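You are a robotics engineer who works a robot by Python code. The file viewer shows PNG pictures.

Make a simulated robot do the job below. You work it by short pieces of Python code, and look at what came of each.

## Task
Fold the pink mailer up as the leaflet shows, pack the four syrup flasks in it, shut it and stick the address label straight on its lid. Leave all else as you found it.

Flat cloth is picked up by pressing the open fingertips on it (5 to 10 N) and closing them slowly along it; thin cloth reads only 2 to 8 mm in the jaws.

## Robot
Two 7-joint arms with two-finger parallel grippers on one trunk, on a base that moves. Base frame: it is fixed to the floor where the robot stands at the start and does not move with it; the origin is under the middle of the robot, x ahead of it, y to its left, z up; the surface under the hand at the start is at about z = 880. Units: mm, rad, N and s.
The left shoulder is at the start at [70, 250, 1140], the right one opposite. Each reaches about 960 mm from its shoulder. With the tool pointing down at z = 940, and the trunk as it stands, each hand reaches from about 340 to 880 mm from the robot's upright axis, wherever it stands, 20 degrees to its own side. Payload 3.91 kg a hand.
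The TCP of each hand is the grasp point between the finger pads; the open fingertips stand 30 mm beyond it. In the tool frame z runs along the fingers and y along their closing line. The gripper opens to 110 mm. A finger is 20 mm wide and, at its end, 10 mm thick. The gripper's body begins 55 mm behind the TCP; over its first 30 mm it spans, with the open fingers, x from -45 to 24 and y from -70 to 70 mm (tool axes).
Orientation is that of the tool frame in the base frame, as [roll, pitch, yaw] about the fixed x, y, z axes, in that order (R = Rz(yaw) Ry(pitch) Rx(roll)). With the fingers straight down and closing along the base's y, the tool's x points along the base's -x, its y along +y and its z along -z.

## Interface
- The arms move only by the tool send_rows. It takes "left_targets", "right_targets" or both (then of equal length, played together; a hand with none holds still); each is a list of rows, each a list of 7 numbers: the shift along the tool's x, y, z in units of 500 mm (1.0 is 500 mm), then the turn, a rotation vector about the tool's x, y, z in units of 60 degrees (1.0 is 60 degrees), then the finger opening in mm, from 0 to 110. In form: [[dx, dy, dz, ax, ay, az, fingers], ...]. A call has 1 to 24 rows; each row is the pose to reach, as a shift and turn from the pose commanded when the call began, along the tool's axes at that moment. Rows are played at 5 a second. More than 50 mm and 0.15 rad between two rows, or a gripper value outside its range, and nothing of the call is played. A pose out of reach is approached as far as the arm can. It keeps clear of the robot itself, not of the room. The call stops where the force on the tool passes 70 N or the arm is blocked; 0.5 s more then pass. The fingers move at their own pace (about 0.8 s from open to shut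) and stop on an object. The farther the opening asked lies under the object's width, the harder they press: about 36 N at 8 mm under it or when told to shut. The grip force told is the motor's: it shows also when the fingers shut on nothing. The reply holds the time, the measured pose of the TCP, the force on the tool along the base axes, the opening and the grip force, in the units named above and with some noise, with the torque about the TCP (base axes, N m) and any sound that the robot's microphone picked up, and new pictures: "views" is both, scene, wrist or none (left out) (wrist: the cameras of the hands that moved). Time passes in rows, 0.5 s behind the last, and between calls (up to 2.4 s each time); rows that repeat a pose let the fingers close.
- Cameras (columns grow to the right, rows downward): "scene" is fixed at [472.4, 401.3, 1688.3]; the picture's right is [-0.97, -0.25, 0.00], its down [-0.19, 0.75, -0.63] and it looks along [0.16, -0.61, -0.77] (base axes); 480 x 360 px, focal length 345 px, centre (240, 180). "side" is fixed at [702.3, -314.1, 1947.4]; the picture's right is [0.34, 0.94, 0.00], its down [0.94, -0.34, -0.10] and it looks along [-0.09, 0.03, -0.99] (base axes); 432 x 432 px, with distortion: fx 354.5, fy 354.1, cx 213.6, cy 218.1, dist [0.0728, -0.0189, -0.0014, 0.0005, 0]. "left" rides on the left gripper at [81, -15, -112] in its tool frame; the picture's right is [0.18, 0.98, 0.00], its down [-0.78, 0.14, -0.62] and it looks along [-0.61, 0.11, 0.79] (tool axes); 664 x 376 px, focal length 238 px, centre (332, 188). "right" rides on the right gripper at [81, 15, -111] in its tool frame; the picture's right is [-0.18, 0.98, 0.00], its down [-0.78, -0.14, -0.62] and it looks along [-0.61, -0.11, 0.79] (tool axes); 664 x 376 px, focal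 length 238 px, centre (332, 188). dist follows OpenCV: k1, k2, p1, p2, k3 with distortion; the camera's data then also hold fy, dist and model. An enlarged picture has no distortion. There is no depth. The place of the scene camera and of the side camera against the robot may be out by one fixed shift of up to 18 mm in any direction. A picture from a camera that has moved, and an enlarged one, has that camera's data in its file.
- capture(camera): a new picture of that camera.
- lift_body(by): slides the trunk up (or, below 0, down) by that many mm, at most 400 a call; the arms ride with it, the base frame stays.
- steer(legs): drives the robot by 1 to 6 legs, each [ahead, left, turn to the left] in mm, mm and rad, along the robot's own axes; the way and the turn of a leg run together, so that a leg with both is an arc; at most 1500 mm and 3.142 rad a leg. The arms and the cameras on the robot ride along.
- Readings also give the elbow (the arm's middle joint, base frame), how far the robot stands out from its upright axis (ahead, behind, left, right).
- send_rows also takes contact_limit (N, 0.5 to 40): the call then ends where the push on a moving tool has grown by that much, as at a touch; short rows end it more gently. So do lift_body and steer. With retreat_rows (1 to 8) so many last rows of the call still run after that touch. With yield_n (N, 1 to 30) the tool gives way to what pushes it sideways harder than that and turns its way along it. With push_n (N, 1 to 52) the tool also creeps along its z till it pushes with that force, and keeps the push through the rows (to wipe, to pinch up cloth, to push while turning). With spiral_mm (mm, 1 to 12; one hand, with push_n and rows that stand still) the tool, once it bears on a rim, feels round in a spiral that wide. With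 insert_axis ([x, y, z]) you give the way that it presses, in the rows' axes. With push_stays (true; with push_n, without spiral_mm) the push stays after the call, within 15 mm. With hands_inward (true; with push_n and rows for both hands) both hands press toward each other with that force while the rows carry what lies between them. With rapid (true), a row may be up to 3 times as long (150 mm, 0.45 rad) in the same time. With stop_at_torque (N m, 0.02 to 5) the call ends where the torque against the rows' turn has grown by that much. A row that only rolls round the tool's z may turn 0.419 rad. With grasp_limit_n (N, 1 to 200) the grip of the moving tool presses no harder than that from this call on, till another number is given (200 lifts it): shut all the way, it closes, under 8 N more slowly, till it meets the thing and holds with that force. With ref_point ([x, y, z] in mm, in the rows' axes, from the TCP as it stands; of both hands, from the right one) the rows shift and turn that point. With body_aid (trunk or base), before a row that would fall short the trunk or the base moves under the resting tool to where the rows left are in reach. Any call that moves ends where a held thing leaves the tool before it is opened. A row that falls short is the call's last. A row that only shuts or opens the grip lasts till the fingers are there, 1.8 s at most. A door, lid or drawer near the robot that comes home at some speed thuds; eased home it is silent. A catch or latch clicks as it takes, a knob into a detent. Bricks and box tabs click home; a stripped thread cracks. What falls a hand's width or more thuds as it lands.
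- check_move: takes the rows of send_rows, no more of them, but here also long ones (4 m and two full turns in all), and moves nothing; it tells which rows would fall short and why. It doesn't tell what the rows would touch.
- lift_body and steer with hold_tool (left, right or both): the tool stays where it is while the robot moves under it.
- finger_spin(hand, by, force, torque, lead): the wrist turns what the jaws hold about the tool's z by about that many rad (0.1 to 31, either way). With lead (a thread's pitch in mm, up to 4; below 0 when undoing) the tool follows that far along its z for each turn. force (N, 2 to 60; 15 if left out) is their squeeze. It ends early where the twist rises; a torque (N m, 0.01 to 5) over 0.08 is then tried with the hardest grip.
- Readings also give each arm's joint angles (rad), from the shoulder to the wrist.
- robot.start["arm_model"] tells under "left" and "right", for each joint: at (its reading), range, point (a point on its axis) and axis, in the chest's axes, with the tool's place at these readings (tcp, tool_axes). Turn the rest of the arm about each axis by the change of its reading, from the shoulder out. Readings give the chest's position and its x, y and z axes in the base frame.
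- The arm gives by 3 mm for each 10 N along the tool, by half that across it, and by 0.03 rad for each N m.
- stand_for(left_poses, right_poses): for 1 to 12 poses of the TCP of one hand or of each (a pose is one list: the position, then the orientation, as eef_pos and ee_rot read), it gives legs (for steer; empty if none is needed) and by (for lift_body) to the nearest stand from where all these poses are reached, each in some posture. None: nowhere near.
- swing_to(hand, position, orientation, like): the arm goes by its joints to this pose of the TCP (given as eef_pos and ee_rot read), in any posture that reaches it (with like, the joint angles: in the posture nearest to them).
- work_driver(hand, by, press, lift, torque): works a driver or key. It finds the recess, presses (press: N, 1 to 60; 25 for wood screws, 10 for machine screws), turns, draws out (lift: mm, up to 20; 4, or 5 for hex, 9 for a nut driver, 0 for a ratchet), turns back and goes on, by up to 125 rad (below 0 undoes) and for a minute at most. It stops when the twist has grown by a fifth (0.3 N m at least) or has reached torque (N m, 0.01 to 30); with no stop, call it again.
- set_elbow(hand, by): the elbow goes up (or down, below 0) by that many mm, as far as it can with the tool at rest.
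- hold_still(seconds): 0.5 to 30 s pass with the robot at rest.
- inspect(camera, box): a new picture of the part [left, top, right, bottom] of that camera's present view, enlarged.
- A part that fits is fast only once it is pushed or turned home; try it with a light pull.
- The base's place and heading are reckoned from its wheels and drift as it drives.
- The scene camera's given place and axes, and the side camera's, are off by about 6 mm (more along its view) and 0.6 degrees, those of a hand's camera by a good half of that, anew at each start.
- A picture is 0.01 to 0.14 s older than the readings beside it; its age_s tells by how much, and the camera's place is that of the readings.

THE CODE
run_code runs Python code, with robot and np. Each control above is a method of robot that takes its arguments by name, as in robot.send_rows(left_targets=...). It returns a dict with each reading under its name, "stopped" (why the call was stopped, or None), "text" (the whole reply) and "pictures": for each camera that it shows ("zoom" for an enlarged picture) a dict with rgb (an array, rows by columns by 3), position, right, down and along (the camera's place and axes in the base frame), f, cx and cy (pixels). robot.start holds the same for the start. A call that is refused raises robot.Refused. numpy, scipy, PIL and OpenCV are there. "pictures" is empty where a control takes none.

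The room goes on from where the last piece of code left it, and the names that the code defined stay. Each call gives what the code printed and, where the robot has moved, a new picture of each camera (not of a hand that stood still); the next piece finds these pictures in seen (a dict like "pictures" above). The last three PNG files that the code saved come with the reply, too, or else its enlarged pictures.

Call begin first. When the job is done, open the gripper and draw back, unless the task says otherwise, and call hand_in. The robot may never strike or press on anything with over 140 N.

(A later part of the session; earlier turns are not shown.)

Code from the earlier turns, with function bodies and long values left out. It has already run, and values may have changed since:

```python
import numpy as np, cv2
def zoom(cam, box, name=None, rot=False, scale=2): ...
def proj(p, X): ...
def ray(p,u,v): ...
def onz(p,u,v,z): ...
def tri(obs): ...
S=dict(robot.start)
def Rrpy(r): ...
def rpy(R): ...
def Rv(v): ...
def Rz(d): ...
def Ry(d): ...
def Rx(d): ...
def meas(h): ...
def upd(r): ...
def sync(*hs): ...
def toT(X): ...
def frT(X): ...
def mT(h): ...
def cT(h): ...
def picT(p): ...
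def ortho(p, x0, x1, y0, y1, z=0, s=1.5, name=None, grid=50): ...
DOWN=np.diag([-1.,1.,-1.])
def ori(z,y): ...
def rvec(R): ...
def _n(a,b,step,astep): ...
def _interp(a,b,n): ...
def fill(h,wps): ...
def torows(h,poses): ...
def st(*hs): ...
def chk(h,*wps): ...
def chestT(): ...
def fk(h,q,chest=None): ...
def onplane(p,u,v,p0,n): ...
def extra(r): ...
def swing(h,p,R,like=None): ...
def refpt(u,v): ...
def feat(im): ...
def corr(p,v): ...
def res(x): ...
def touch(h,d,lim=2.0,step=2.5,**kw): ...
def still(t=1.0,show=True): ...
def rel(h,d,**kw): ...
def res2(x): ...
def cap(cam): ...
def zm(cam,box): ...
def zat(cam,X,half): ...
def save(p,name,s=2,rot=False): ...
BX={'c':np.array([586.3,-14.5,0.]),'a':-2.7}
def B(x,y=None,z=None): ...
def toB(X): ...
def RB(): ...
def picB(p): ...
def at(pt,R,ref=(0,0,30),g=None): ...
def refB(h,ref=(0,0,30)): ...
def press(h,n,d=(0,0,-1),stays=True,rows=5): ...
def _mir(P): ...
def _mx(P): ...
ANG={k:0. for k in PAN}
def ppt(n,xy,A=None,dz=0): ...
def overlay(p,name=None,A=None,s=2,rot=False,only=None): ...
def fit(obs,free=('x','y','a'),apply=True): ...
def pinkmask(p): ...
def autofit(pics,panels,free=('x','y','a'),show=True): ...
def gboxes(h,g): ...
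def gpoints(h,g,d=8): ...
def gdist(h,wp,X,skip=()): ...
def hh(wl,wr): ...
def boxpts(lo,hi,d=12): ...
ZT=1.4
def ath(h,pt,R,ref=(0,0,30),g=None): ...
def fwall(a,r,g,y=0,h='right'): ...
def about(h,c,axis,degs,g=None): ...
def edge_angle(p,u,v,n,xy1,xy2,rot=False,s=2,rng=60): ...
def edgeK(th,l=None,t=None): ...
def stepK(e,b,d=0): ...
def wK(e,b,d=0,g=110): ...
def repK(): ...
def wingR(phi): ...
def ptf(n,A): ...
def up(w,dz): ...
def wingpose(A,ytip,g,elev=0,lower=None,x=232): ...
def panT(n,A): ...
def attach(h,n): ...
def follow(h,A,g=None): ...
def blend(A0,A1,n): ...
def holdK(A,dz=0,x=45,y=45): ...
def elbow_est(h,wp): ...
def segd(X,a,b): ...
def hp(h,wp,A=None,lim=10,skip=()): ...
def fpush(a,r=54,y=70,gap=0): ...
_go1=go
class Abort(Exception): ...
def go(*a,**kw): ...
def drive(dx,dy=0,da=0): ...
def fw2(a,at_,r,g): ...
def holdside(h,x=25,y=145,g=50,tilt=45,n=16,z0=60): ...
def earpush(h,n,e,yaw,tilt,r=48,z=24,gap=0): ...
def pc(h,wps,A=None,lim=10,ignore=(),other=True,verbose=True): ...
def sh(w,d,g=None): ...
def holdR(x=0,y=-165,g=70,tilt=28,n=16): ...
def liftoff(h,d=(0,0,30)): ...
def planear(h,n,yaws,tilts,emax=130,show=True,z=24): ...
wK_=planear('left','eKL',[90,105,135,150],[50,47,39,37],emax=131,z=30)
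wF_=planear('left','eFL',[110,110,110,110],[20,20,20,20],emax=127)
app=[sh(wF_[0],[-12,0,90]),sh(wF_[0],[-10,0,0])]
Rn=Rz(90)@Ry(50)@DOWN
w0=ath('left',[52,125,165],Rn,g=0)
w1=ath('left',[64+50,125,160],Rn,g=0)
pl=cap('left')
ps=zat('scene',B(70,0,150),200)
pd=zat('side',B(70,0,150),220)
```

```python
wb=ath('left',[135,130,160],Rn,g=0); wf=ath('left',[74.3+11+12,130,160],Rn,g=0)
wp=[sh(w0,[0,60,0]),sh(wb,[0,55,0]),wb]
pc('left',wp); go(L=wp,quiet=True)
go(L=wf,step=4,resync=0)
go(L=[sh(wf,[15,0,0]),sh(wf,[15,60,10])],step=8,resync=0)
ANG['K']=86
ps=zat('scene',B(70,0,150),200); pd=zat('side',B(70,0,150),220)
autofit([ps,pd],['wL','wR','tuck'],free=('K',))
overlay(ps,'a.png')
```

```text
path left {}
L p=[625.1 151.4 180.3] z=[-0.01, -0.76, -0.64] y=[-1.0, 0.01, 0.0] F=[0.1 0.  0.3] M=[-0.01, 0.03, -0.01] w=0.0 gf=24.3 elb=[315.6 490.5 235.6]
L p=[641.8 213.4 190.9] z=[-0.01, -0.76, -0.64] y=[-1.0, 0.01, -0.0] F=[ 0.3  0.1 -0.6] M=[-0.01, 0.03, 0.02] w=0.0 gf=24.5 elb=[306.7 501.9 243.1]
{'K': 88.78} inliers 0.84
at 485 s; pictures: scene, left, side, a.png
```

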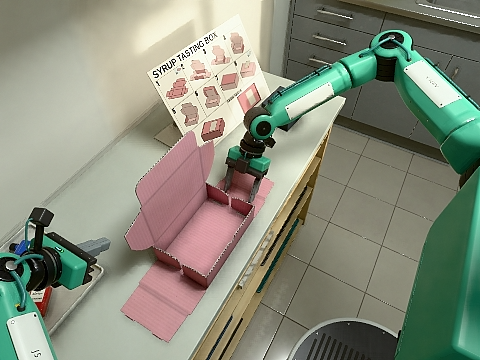

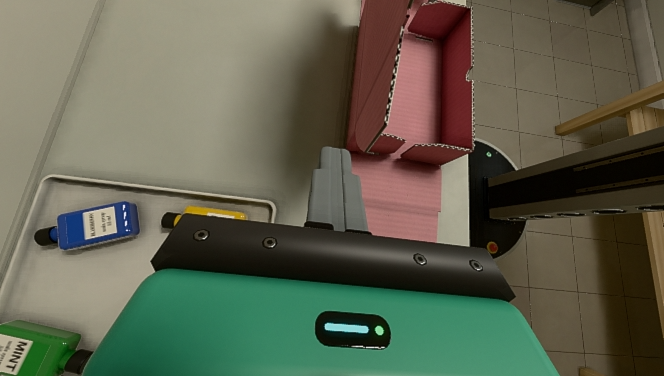

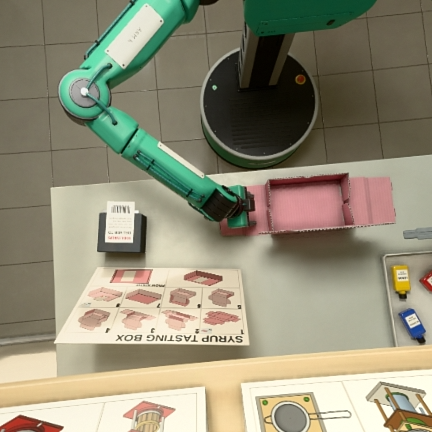

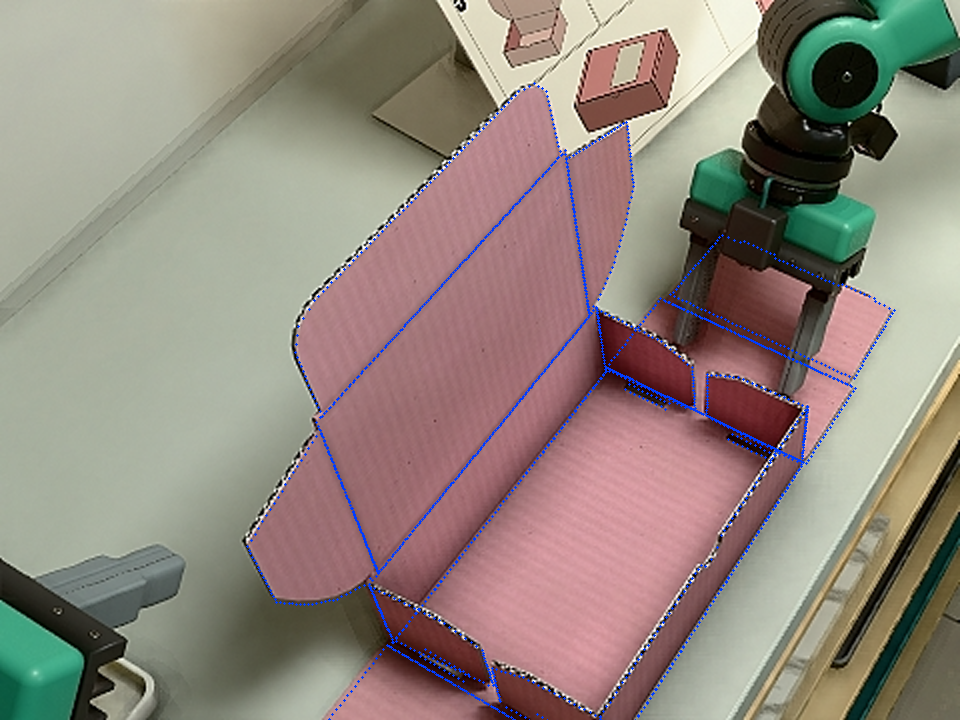

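```python
liftoff('right',(0,-10,40))
HI=Ry(-6)@DOWN
def holdin(h,x=0,y=-60,g=40,n=18):
    key='L' if h=='left' else 'R'
    w=[ath(h,[x,y,110],HI,(10,0,30),g),ath(h,[x,y,12],HI,(10,0,30),g)]
    pc(h,w,ignore=('base','table'))
    go(**{key:w},quiet=True); touch(h,[0,0,-16],quiet=True); print('holder at',refB(h,(10,0,30))); press(h,n,rows=4)
wp=[ath('right',[-10,-190,130],Rz(45)@Ry(-20)@DOWN,g=40)]; pc('right',wp); go(R=wp,quiet=True)
RS=Rx(-2.5)@DOWN; PL=(0,50,30)
wp=[([520,300,170],Rz(45)@Ry(15)@DOWN,100),ath('left',[0,266,90],RS,PL,100)]; pc('left',wp); go(L=wp,quiet=True)
pd=zat('side',B(0,0,30),280); ps=zat('scene',B(0,0,50),250); pl=cap('left')
autofit([pd,ps],['base','iL','iR','oL','oR'],free=('x','y','a'))
holdin('right')
go(L=ath('left',[0,266,10],RS,PL,100),hold=1)
overlay(cap('left'),'a.png',rot=True); print(S['left_joint angles'],S['chest position'])
```

```text
path right {}
path left {}
{'x': 528.2, 'y': -0.52, 'a': -0.51} inliers 0.38
path right {}
   > stopped in row 6 (right hand): the force on the tool changed by as much as was asked; the commanded pose now lies on the row's line, as far along as the tool got
holder at [  2.4 -59.3   1.8]
R p=[536.9 -59.7  32.3] z=[0.11, -0.0, -0.99] y=[0.01, 1.0, -0.0] F=[-0.5 -2.3 18.2] M=[-0.03, 0.13, 0.03] w=39.8 gf=0.0 elb=[ 375.9 -350.7  411.8]
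L p=[527.4 215.4  44. ] z=[-0.0, -0.04, -1.0] y=[0.0, 1.0, -0.04] F=[ 0.1  0.7 -0.1] M=[-0.02, -0.01, -0.01] w=100.2 gf=0.1 elb=[296.9 513.4 230.2]
[1.339, 0.768, -1.417, 1.737, -1.712, 1.553, -2.194] [82.8, 134.3, 1178.8]
at 501 s; pictures: scene, right, left, side, a.png
```

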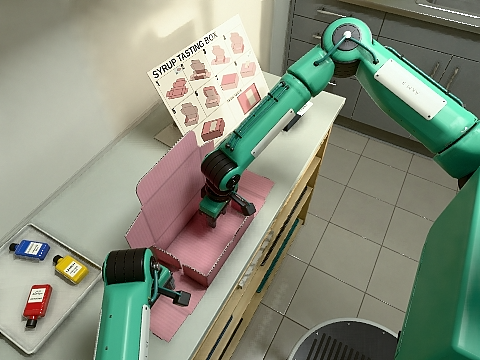

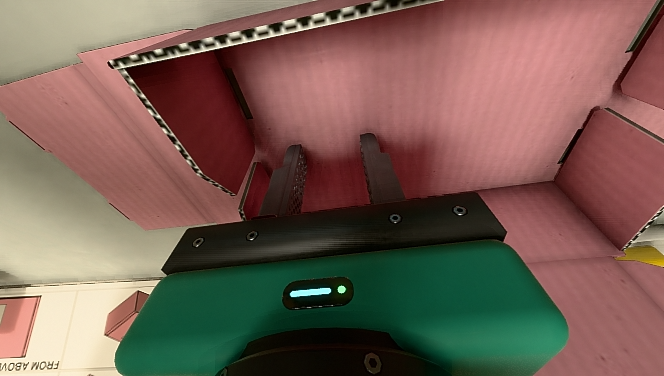

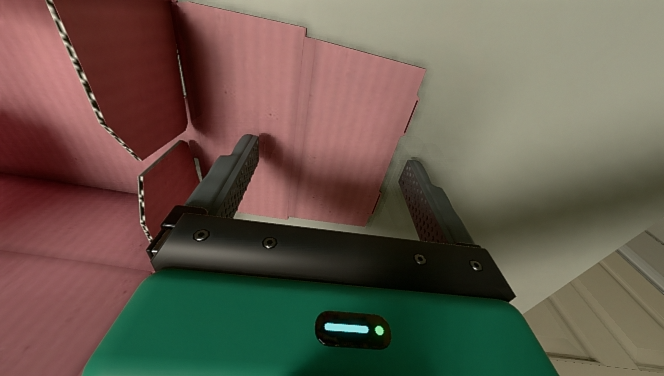

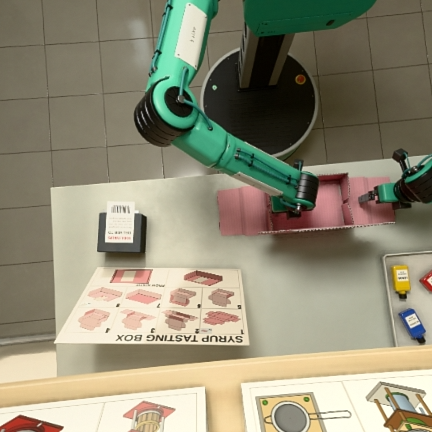

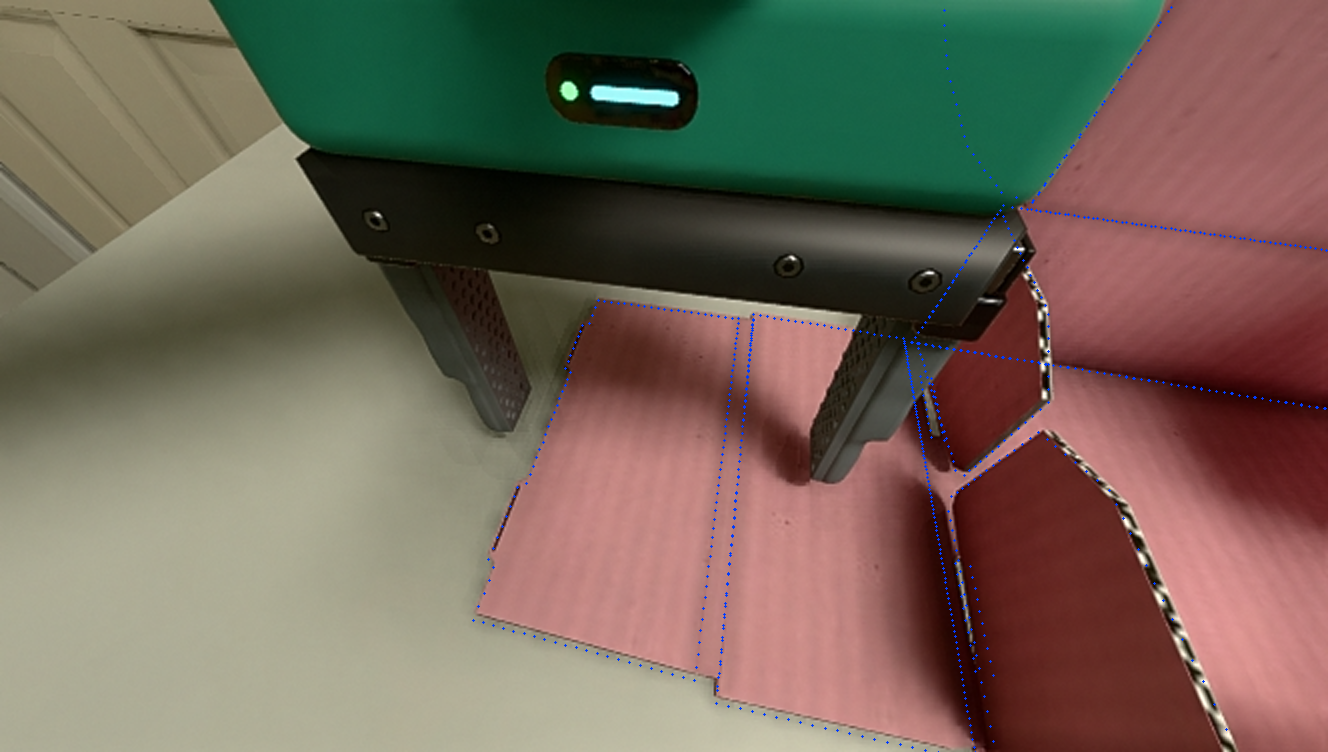

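```python
def sideA(s,th):
    n='L' if s>0 else 'R'; t=min(th,25)
    return dict(ANG,**{'o'+n:th,'s'+n:.54*t,'i'+n:.49*t})
def sedge(s,th): return ppt('iL' if s>0 else 'iR',[0,257.5*s],sideA(s,th))
def edgepush(h,s,ref,fmax=6):
    touch(h,[0,0,-16],lim=1.5,quiet=True); print(refB(h,ref))
    rel(h,[0,0,-1.2],resync=0,quiet=True)
    for i in range(12):
        rel(h,RB()@[0,-1.5*s,0],resync=0,quiet=True,step=1); F=still(0.5,False); print(refB(h,ref),F)
        if F[h][1]*s>fmax: break
    p,R=cT(h); return toB(p+R@np.array(ref))-sedge(s,0)
def wS(s,th,R,ref,dc,d=0,g=100):
    e=sedge(s,th); u=e-np.array([0,116.5*s,ZT]); u/=np.linalg.norm(u)
    return at(e+np.array([dc[0],0,dc[2]*max(0,1-th/20)-1.4*min(1,th/20)])+u*(dc[1]*s+d),R,ref,g)
def repS(h,s,ref):
    F=still(0.5,False); f=-F[h]; e=refB(h,ref); u=e-np.array([e[0],116.5*s,ZT]); u/=np.linalg.norm(u)
    print(e,'radial',round(f@u,2),'perp',round(f@np.array([0,-u[2]*s,u[1]*s]),2),F['left' if h=='right' else 'right'],S['chest position'][2]); return f@u
dcl=edgepush('left',1,PL); print(dcl)
go(L=[wS(1,th,RS,PL,dcl) for th in(.5,1.2,2,3,4.5,6,8,10)],resync=0,quiet=True); repS('left',1,PL)
overlay(cap('left'),'a.png',A=sideA(1,10),rot=True)
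```

```text
> stopped in row 7 (left hand): the force on the tool changed by as much as was asked; the commanded pose now lies on the row's line, as far along as the tool got
[ -0.7 265.6   0.8]
[ -0.2 264.9   1. ] {'left': array([-0. ,  1.1,  1.1]), 'right': array([-1.7, -3.7, 18.7])}
[  0.2 263.4   0.7] {'left': array([-0.7,  1. ,  1.2]), 'right': array([-1.6, -3. , 18.1])}
[  0.2 263.6   0.8] {'left': array([0. , 1.9, 3.5]), 'right': array([-1.4, -3.5, 18.4])}
[ -1.2 259.2  -0.2] {'left': array([-0.4,  1.7,  1.4]), 'right': array([-2.1, -3.3, 18.2])}
[ -0.4 258.1   0.1] {'left': array([0.7, 2.6, 1.7]), 'right': array([-1.5, -3.4, 18.8])}
[ -0.3 258.   -0.1] {'left': array([-1.2,  1.8,  3.1]), 'right': array([-1.3, -3.4, 18.3])}
[ -0.3 257.7  -0.1] {'left': array([-0.9,  4.6,  2.3]), 'right': array([-1.8, -4.5, 18.5])}
[ -1.6 258.1   0.3] {'left': array([0.2, 7.6, 3.7]), 'right': array([-1.9, -4.6, 18.4])}
[-0.9 -3.9 -1.9]
[  1.8 247.8  33.3] radial 0.07 perp 0.06 [-1.6 -2.8 18.4] 1178.0
at 515 s; pictures: scene, left, side, a.png
```

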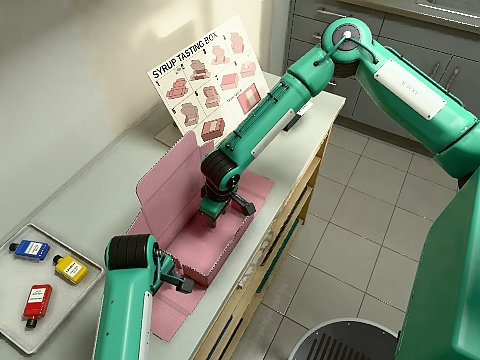

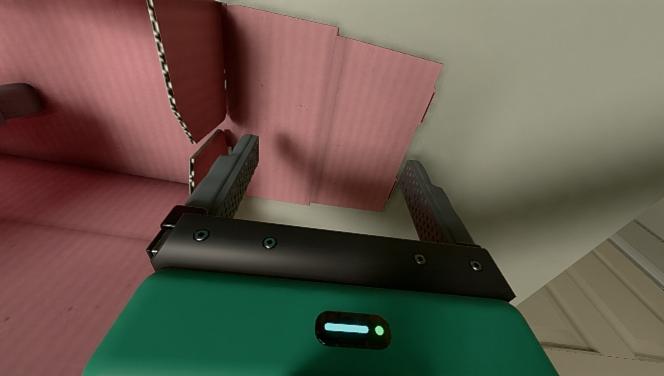

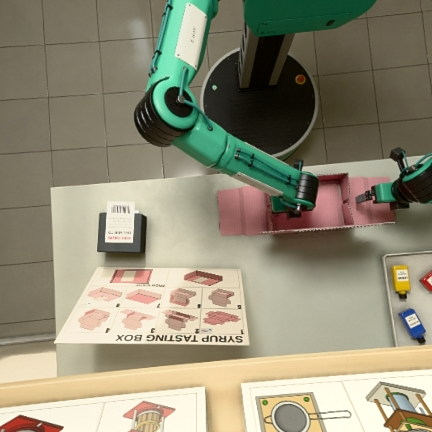

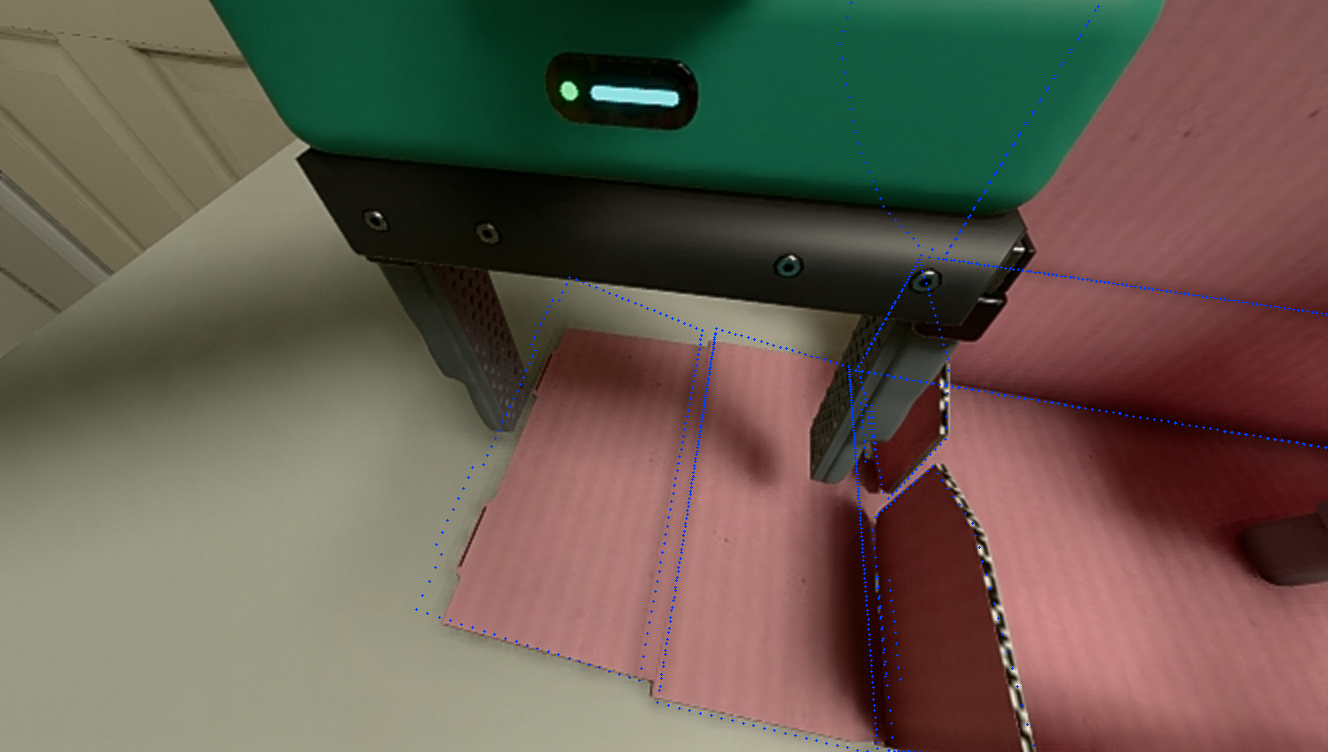

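```python
go(L=[sh((*cT('left'),100),[0,20,70]),([400,300,160],Ry(-30)@DOWN,30)],quiet=True)
press('right',8,stays=False,rows=3)
p,R=cT('right')
go(R=(p+[-80,0,0],R),step=5,resync=0)
BX['c']+=[-80,0,0]
pd=zat('side',B(0,0,30),280); ps=zat('scene',B(0,0,50),250)
autofit([pd,ps],['base','iL','iR','oL','oR','wL','wR','tuck'],free=('x','y','a','K'))
overlay(pd,'a.png'); overlay(ps,'b.png')
def flapR(phi): return Rx(phi-90)@Ry(-90)@DOWN
def flappinch(A,xtip,g,y=232):
    Rp,t=ptf('iL',A); u=Rp[:,1]; phi=np.degrees(np.arctan2(u[2],u[1]))
    return ath('left',ppt('iL',[xtip,y],A),flapR(phi),(0,0,30),g)
chk('left',sh(flappinch(ANG,-100,30),[0,0,60]),flappinch(ANG,-90,30),flappinch(ANG,-45,30),flappinch(dict(ANG,oL=45),-45,0),flappinch(dict(ANG,oL=88,sL=30,iL=20),-45,0))
```

```text
R p=[536.9 -59.6  32.4] z=[0.11, -0.0, -0.99] y=[0.01, 1.0, -0.0] F=[ 0.9 -1.6  8. ] M=[0.04, 0.01, 0.02] w=39.8 gf=0.1 elb=[ 377.2 -349.   410.6]
R p=[457.1 -60.2  33.2] z=[0.11, -0.0, -0.99] y=[0.01, 1.0, -0.0] F=[ 3.7 -0.8 10. ] M=[0.04, -0.07, -0.06] w=39.9 gf=0.1 elb=[ 366.2 -371.2  413.2]
{'x': 470.45, 'y': 2.99, 'a': -2.66, 'K': 87.82} inliers 0.57
left hand would fall short: row 1, 2, 3, 4, 5 (row 1: joint 4 at its end (1 is at the shoulder); short by 101.0 mm and 1.449 rad; another posture of the arm reaches the last pose; with body_aid the robot looks for a place from which the rows are in reach)
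at 522 s; pictures: scene, right, left, side, a.png, b.png
```

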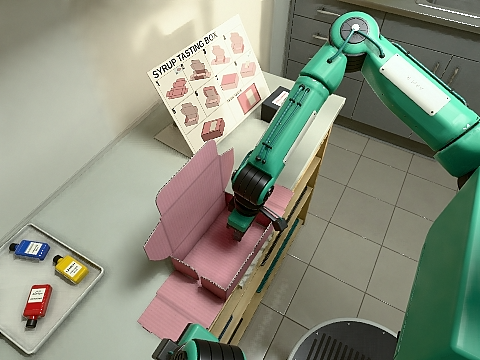

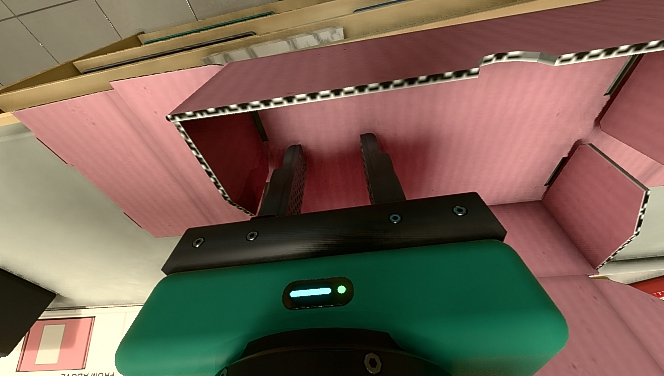

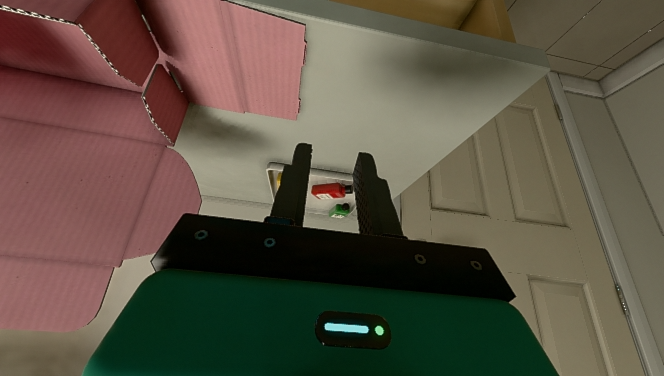

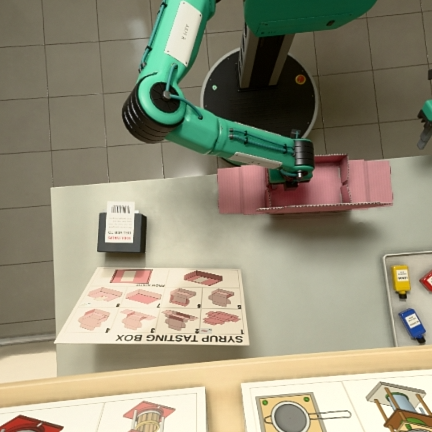

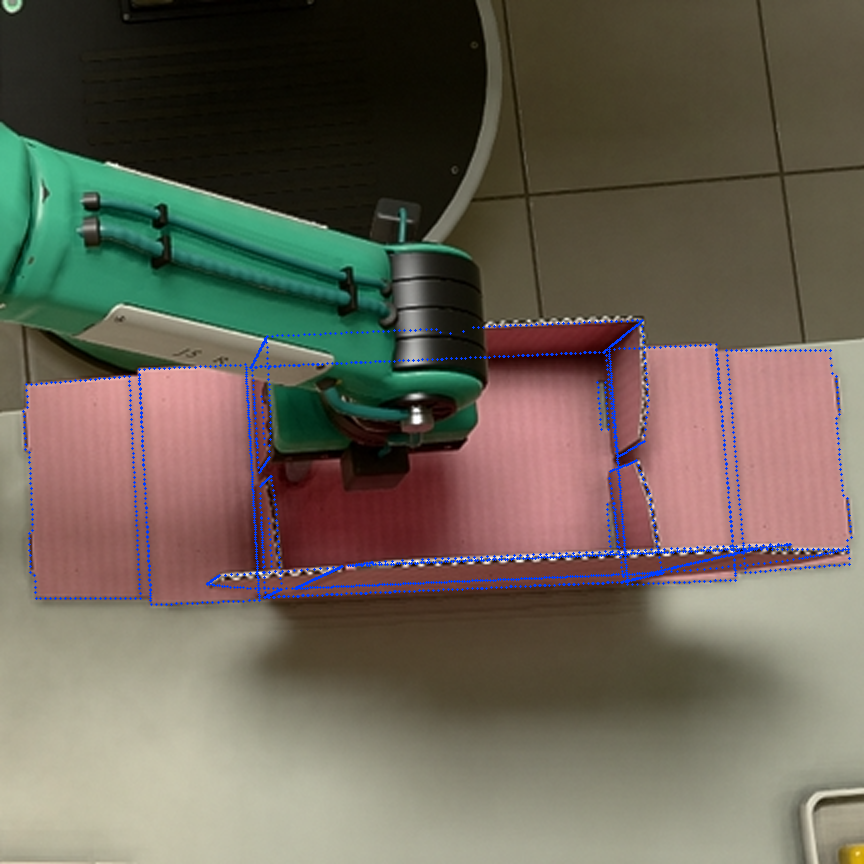

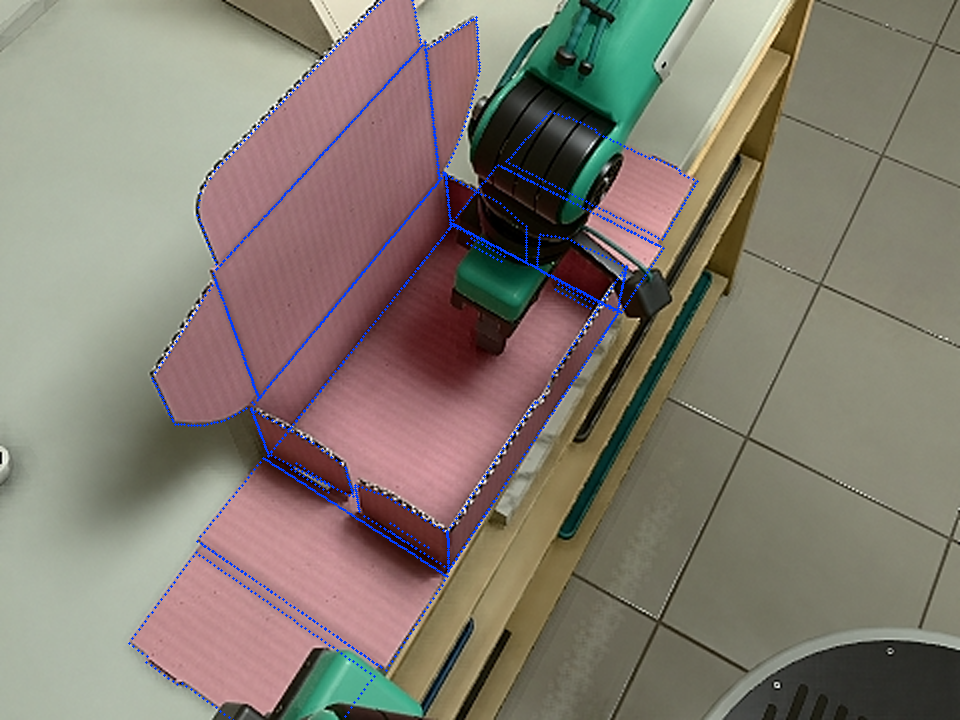

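```python
liftoff('right',(0,0,25))
RQ=Ry(4)@DOWN
wp=[ath('right',[-20,0,30],RQ,(10,0,30),100),ath('right',[-55,0,8],RQ,(10,0,30),100)]
pc('right',wp,ignore=('base','table')); go(R=wp,quiet=True,step=15)
BX['c']=np.array([446.,2,0]); BX['a']=0.
go(R=ath('right',[-72.8,0,8],RQ,(10,0,30),100),step=4,resync=0,astep=.01)
go(R=[ath('right',[-40,0,20],RQ,(10,0,30),100),ath('right',[-30,-20,120],DOWN,(10,0,30),40)],step=12,quiet=True)
drive(-85)
pd=zat('side',B(0,0,30),280); ps=zat('scene',B(0,0,50),250)
autofit([pd,ps],['base','iL','iR','oL','oR','wL','wR','tuck'],free=('x','y','a','K'))
overlay(pd,'a.png'); overlay(cap('right'),'b.png',rot=True)
chk('left',([340,280,120],Ry(-70)@DOWN),sh(flappinch(ANG,-100,30),[0,0,60]),flappinch(ANG,-90,30),flappinch(ANG,-45,30),flappinch(dict(ANG,oL=45),-45,0),flappinch(dict(ANG,oL=88,sL=30,iL=20),-45,0))
```

```text
path right {'eFR': (-2.3, 'F-', 0), 'eKR': (2.7, 'f-', 0), 'forearm': (24.0, 'tuck', 0)}
R p=[386.1   2.1  37.6] z=[-0.07, 0.0, -1.0] y=[0.0, 1.0, 0.0] F=[ 0.5 -0.2  0. ] M=[-0.01, 0.02, 0.03] w=99.5 gf=0.0 elb=[ 381.2 -321.2  409.8]
robot at [-150.6   -1.7] -0.262
{'x': 445.53, 'y': 2.33, 'a': -0.35, 'K': 87.55} inliers 0.57
left hand would fall short: row 1, 2, 5, 6 (row 1: joint 4 at its end (1 is at the shoulder); short by 29.0 mm and 0.436 rad; another posture of the arm reaches the last pose; with body_aid the robot looks for a place from which the rows are in reach)
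at 532 s; pictures: scene, right, left, side, a.png, b.png
```

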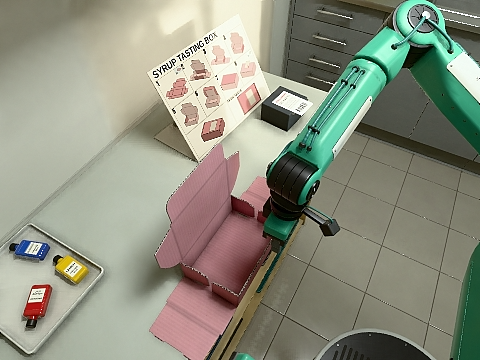

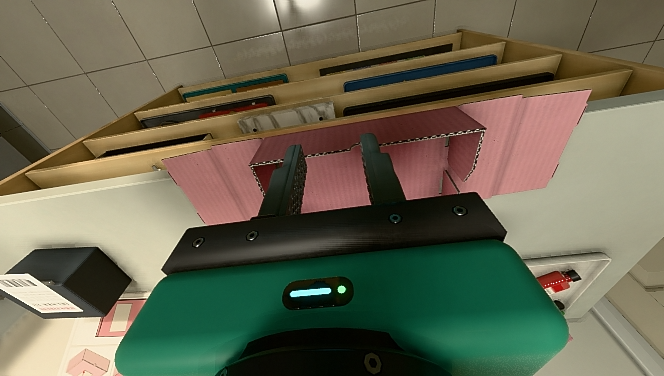

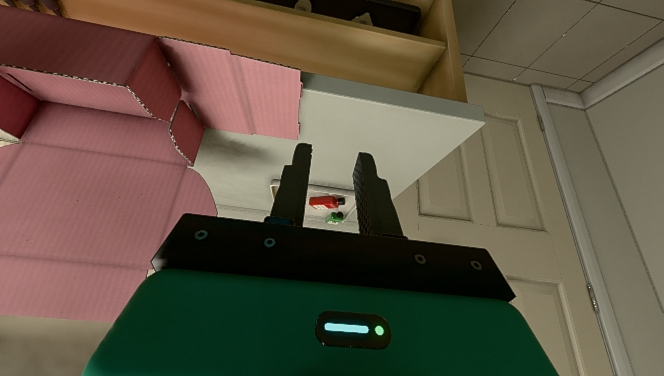

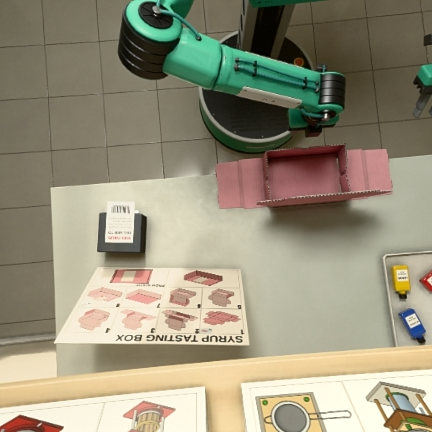

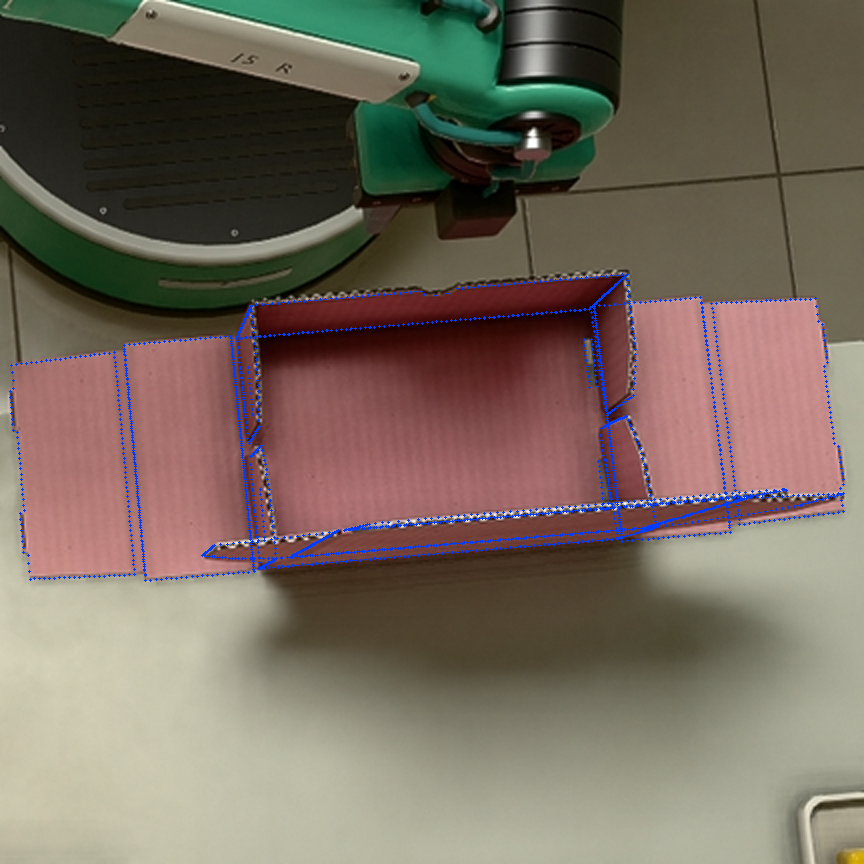

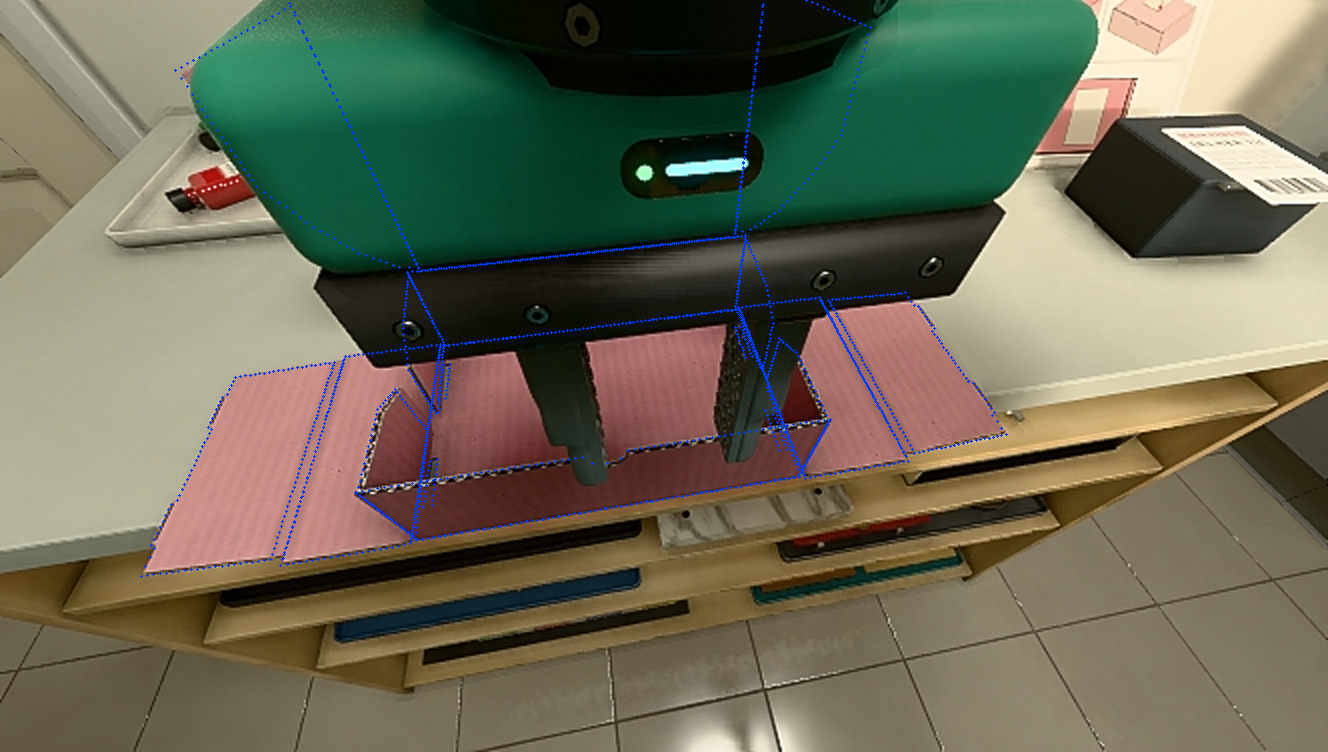

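```python
_pc0=pc
def pc(h,wps,A=None,lim=10,ignore=(),other=True,verbose=True,need=2):
    w=_pc0(h,wps,A,lim,ignore,other,verbose)
    bad={k:v for k,v in w.items() if v[0]<need}
    if bad: raise Abort('clearance '+str(bad))
    return w
print(S['left_joint angles'],S['chest position'],mT('left')[0])
pre=[([330,330,60],Ry(-45)@DOWN),([320,280,10],Ry(-90)@DOWN),flappinch(ANG,-95,30)]
chk('left',*pre)
for A in[dict(ANG),dict(ANG,oL=20),dict(ANG,oL=45),dict(ANG,oL=70),dict(ANG,oL=88)]:
    pre.append(flappinch(A,-45,0)); chk('left',*pre)
```

```text
[1.396, 1.276, -1.283, 2.433, -1.991, 1.468, -1.991] [3.4, 154.7, 1176.6] [317.9 299.7 157.9]
left hand would fall short: row 2, 3 (row 2: joint 5 at its end (1 is at the shoulder); short by 63.0 mm and 0.681 rad; another posture of the arm reaches the last pose; with body_aid the robot looks for a place from which the rows are in reach)
left hand would fall short: row 2, 3 (row 2: joint 5 at its end (1 is at the shoulder); short by 63.0 mm and 0.681 rad; another posture of the arm reaches the last pose; with body_aid the robot looks for a place from which the rows are in reach)
left hand would fall short: row 2, 3, 5 (row 2: joint 5 at its end (1 is at the shoulder); short by 63.0 mm and 0.681 rad; another posture of the arm reaches the last pose; with body_aid the robot looks for a place from which the rows are in reach)
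left hand would fall short: row 2, 3, 5, 6 (row 2: joint 5 at its end (1 is at the shoulder); short by 63.0 mm and 0.681 rad; another posture of the arm reaches the last pose; with body_aid the robot looks for a place from which the rows are in reach)
left hand would fall short: row 2, 3, 5, 6, 7 (row 2: joint 5 at its end (1 is at the shoulder); short by 63.0 mm and 0.681 rad; another posture of the arm reaches the last pose; with body_aid the robot looks for a place from which the rows are in reach)
left hand would fall short: row 2, 3, 5, 6, 7, 8 (row 2: joint 5 at its end (1 is at the shoulder); short by 63.0 mm and 0.681 rad; another posture of the arm reaches the last pose; with body_aid the robot looks for a place from which the rows are in reach)
at 532 s; pictures: scene, side
```

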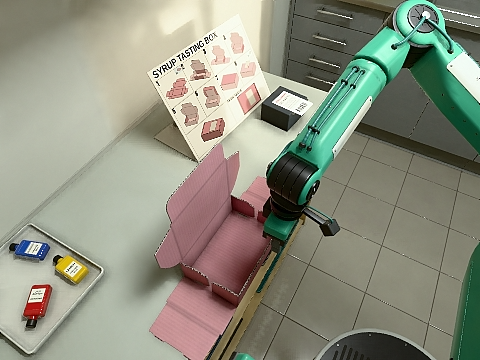

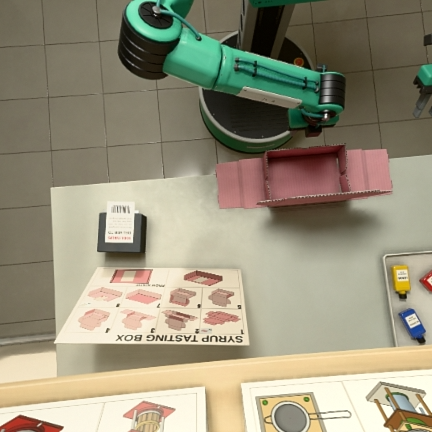

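```python
def flappush(h,A,R,x=-55,yf=236,gap=0):
    s=1 if h=='left' else -1; n='iL' if s>0 else 'iR'
    Rp,t=ptf(n,A); nrm=-Rp[:,2]; u=Rp[:,1]*s; c=ppt(n,[x,s*yf],A)
    G,nm=gpoints(h,0,3); G=G[np.char.lower(nm).astype('U1')=='f']
    X=(G-[0,0,30])@R.T; X=X[X@u<260-yf]
    tip=c+nrm*(1.5+gap-(X@nrm).min())
    return ath(h,tip,R,(0,0,30),0)
RFL=Rz(108)@Ry(55)@DOWN
ths=[0,3,6,10,15,20,25,32,40,48,56,64,72,80,88]
wl=[flappush('left',sideA(1,th),RFL,x=-55+min(th,40)/40*15) for th in ths]
hold=ath('right',[10,-60,3],HI,(10,0,30),40)
for th,w in zip(ths,wl): print(th,toB(w[0]+w[1][:,2]*30),hp('left',w,sideA(1,th),lim=12),hh(w,hold)[0])
app=[([350,340,90],RFL,0),sh(wl[0],[-6,45,22]),sh(flappush('left',ANG,RFL,gap=5),[-3,28,18]),flappush('left',ANG,RFL,gap=5)]
pc('left',app,ignore=('iL',)); chk('left',*app,*wl)
```

```text
0 [-55. 236. -32.] {'iL': (3.1, 'F+'), 'table': (-2.9, 'rail')} 248.9
3 [-53.9 238.7 -17.3] {'iL': (1.8, 'F+'), 'table': (11.8, 'rail')} 245.0
6 [-52.7 239.8  -4.5] {'iL': (1.5, 'F+')} 241.1
10 [-51.2 239.2  11.9] {'iL': (1.1, 'F+')} 235.1
15 [-49.4 235.3  31.2] {'iL': (1.9, 'f+')} 226.3
20 [-47.5 228.9  48. ] {'iL': (0.9, 'f+')} 216.8
25 [-45.6 222.1  61.4] {'iL': (1.6, 'f+')} 208.4
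32 [-43. 214.  74.] {'iL': (1.4, 'f+')} 199.3
40 [-40.  202.7  87. ] {'iL': (1.8, 'f+')} 187.4
48 [-40.  189.4  98.4] {'iL': (1.6, 'f+')} 174.2
56 [-40.  174.5 107.7] {'iL': (1.4, 'f+')} 159.3
64 [-40.  158.2 114.8] {'iL': (2.2, 'f+')} 143.6
72 [-40.  141.  119.3] {'iL': (2.1, 'f+')} 127.3
80 [-40.  123.1 121.2] {'iL': (1.8, 'f+')} 110.4
88 [-40.  105.2 120.4] {'iL': (1.9, 'f+')} 93.4
path left {'table': (-7.9, 'rail', 3)}
Traceback (most recent call last):
  File "code78", line 15, in <module>
    pc('left',app,ignore=('iL',)); chk('left',*app,*wl)
    ~~^^^^^^^^^^^^^^^^^^^^^^^^^^^
  File "code77", line 6, in pc
    if bad: raise Abort('clearance '+str(bad))
            ^^^^^^^^^^^^^^^^^^^^^^^^^^^^^^^^^^
Abort: clearance {'table': (-7.9, 'rail', 3)}
at 532 s; pictures: none, as the robot has not moved
```

```python
def flappush(h,A,R,x=-55,yf=236,gap=0):
    s=1 if h=='left' else -1; n='iL' if s>0 else 'iR'
    Rp,t=ptf(n,A); nrm=-Rp[:,2]; u=Rp[:,1]*s; c=ppt(n,[x,s*yf],A)
    G,nm=gpoints(h,0,3); G=G[np.char.lower(nm).astype('U1')=='f']
    X=(G-[0,0,30])@R.T; X=X[(X@u<260-yf)&(X[:,0]+x>-72)]
    tip=c+nrm*(1.5+gap-(X@nrm).min())
    return ath(h,tip,R,(0,0,30),0)
RFL=Rz(128)@Ry(55)@DOWN
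wl=[flappush('left',sideA(1,th),RFL,x=-56+min(th,40)/40*16) for th in ths]
for th,w in zip(ths,wl): print(th,toB(w[0]+w[1][:,2]*30),hp('left',w,sideA(1,th),lim=12),hh(w,hold)[0])
w0=flappush('left',ANG,RFL,x=-56,gap=5)
app=[([330,340,90],RFL,0),(w0[0]-RFL[:,2]*45,RFL,0),w0]
pc('left',app,ignore=('iL',)); chk('left',*app,*wl)
```

```text
0 [-56.  236.  -30.2] {'iL': (1.6, 'F-')} 245.8
3 [-54.8 238.7 -17.3] {'iL': (1.1, 'F+')} 242.5
6 [-53.6 240.2  -6. ] {'iL': (1.8, 'F+')} 239.5
10 [-52.  239.9  10. ] {'iL': (1.4, 'F+')} 233.8
15 [-50.  237.1  28.1] {'iL': (1.5, 'F+')} 226.1
20 [-48.  231.1  45.4] {'iL': (1.2, 'F+')} 216.8
25 [-46.  223.4  60.4] {'iL': (1.4, 'f+')} 207.1
32 [-43.2 215.5  73. ] {'iL': (1.4, 'f+')} 198.1
40 [-40.  204.4  86.2] {'iL': (1.4, 'f+')} 186.4
48 [-40.  191.4  97.8] {'iL': (2.1, 'f+')} 173.4
56 [-40.  176.6 107.4] {'iL': (1.5, 'f+')} 158.6
64 [-40.  160.3 114.8] {'iL': (2.3, 'f+')} 142.9
72 [-40.  143.1 119.6] {'iL': (2.0, 'f+')} 126.4
80 [-40.  125.1 121.8] {'iL': (1.9, 'f+')} 109.4
88 [-40.  107.  121.2] {'iL': (2.2, 'f+')} 92.1
path left {}
every row is in reach
at 532 s; pictures: scene, side
```

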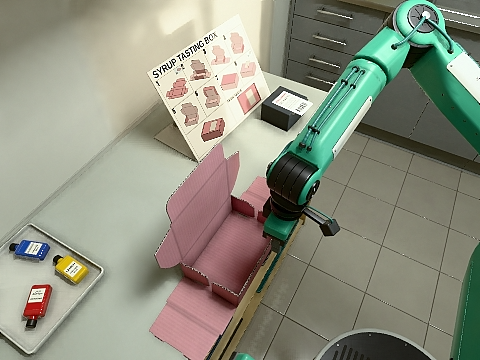

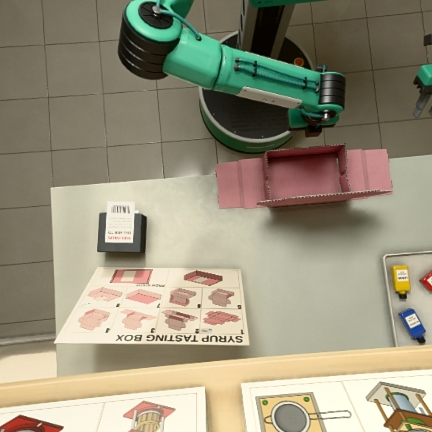

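```python
go(R=ath('right',[-10,-40,125],HI,(10,0,30),40),quiet=True)
holdin('right',x=12,y=-40,g=50)
go(L=app,step=20,hold=1)
overlay(cap('left'),'a.png',rot=True)
```

```text
path right {}
   > stopped in row 7 (right hand): the force on the tool changed by as much as was asked; the commanded pose now lies on the row's line, as far along as the tool got
holder at [ 13.2 -38.9   2.6]
R p=[465.5 -36.7  33.2] z=[0.1, 0.0, -0.99] y=[0.0, 1.0, 0.0] F=[-3.5 -3.7 17.8] M=[-0.1, 0.19, 0.04] w=49.8 gf=0.0 elb=[ 299.8 -340.7  384.8]
L p=[372.4 257.9 -16.3] z=[0.5, -0.65, -0.57] y=[-0.79, -0.61, -0.0] F=[ 0.2 -0.4 -0.3] M=[0.01, -0.01, 0.02] w=0.0 gf=25.1 elb=[ 31.3 624.8 222.3]
at 545 s; pictures: scene, right, left, side, a.png
```

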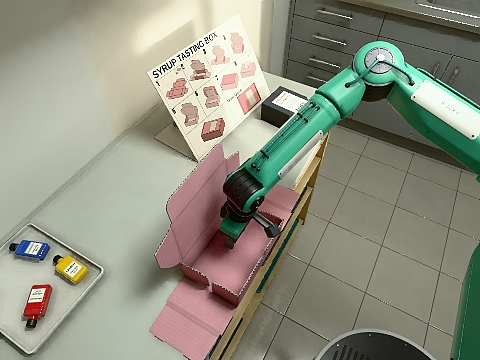

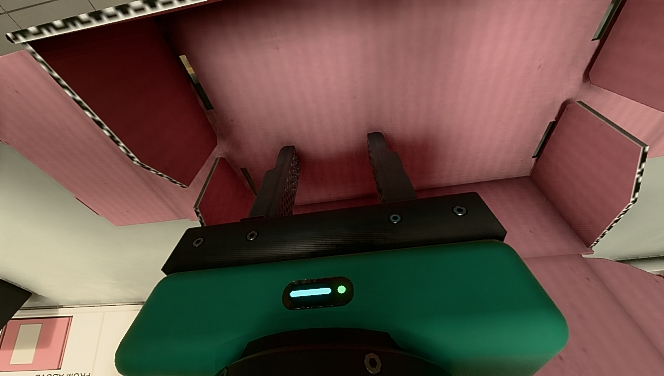

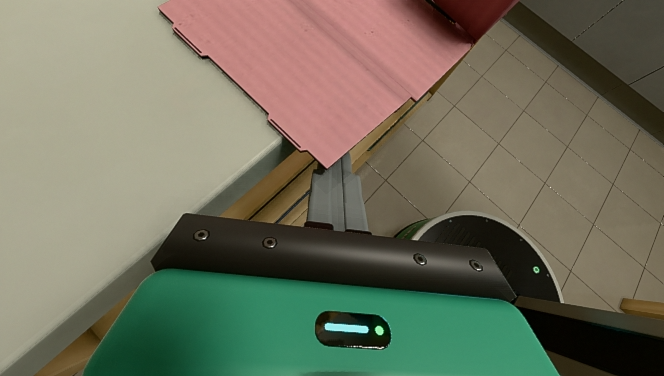

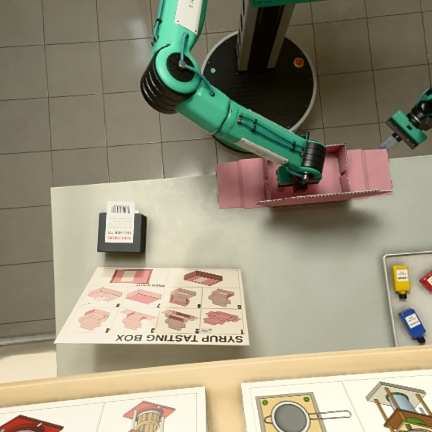

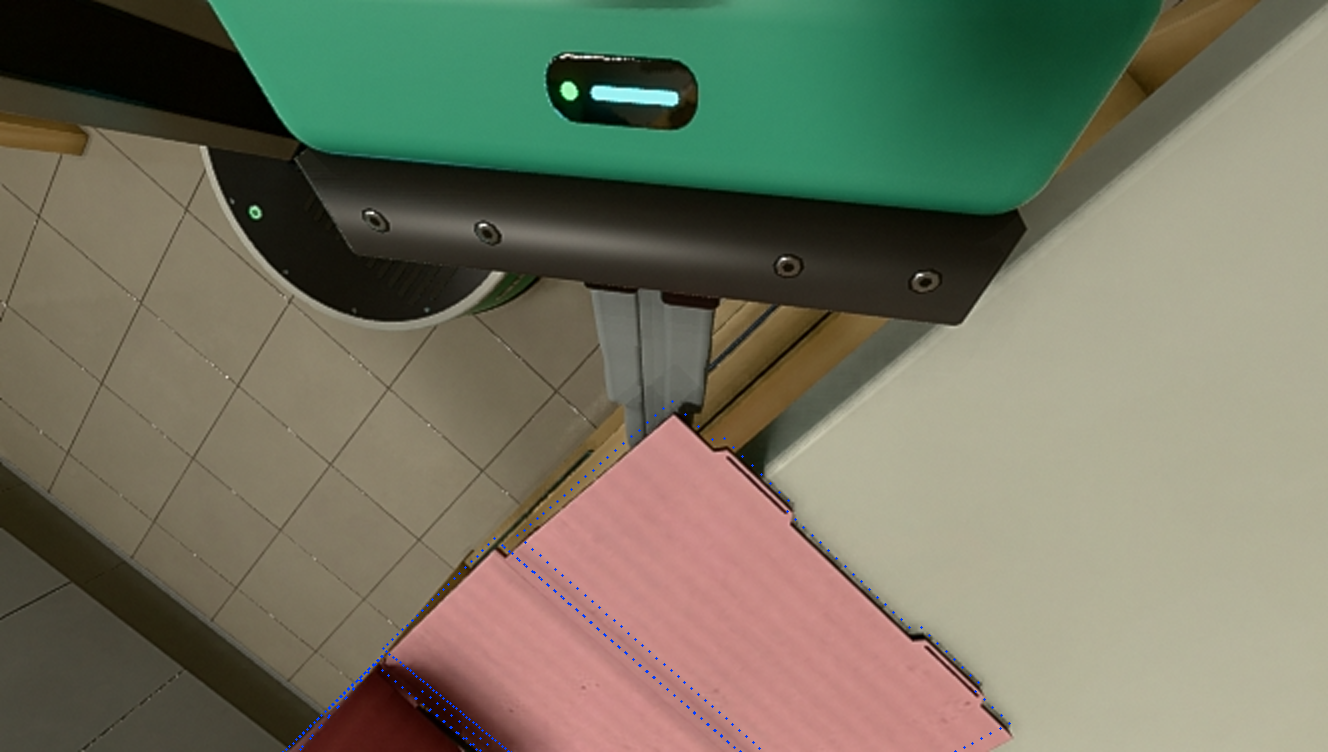

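```python
go(L=wl[:11],step=8,resync=0); still()
A=sideA(1,56)
overlay(zat('scene',B(0,130,60),130),'a.png',A=A); overlay(cap('right'),'b.png',A=A,rot=True)
```

```text
L p=[392.2 199.8 124.1] z=[0.5, -0.65, -0.57] y=[-0.79, -0.61, -0.0] F=[0.3 1.8 0.3] M=[-0.01, -0.04, 0.03] w=0.0 gf=24.5 elb=[ 70.4 616.3 243.4]
   left p [392.  199.7 123.7] Fmean [0.41, 1.24, 0.61]
   right p [465.7 -36.4  33.2] Fmean [-1.49, -3.07, 18.64]
at 553 s; pictures: scene, left, side, a.png, b.png
```

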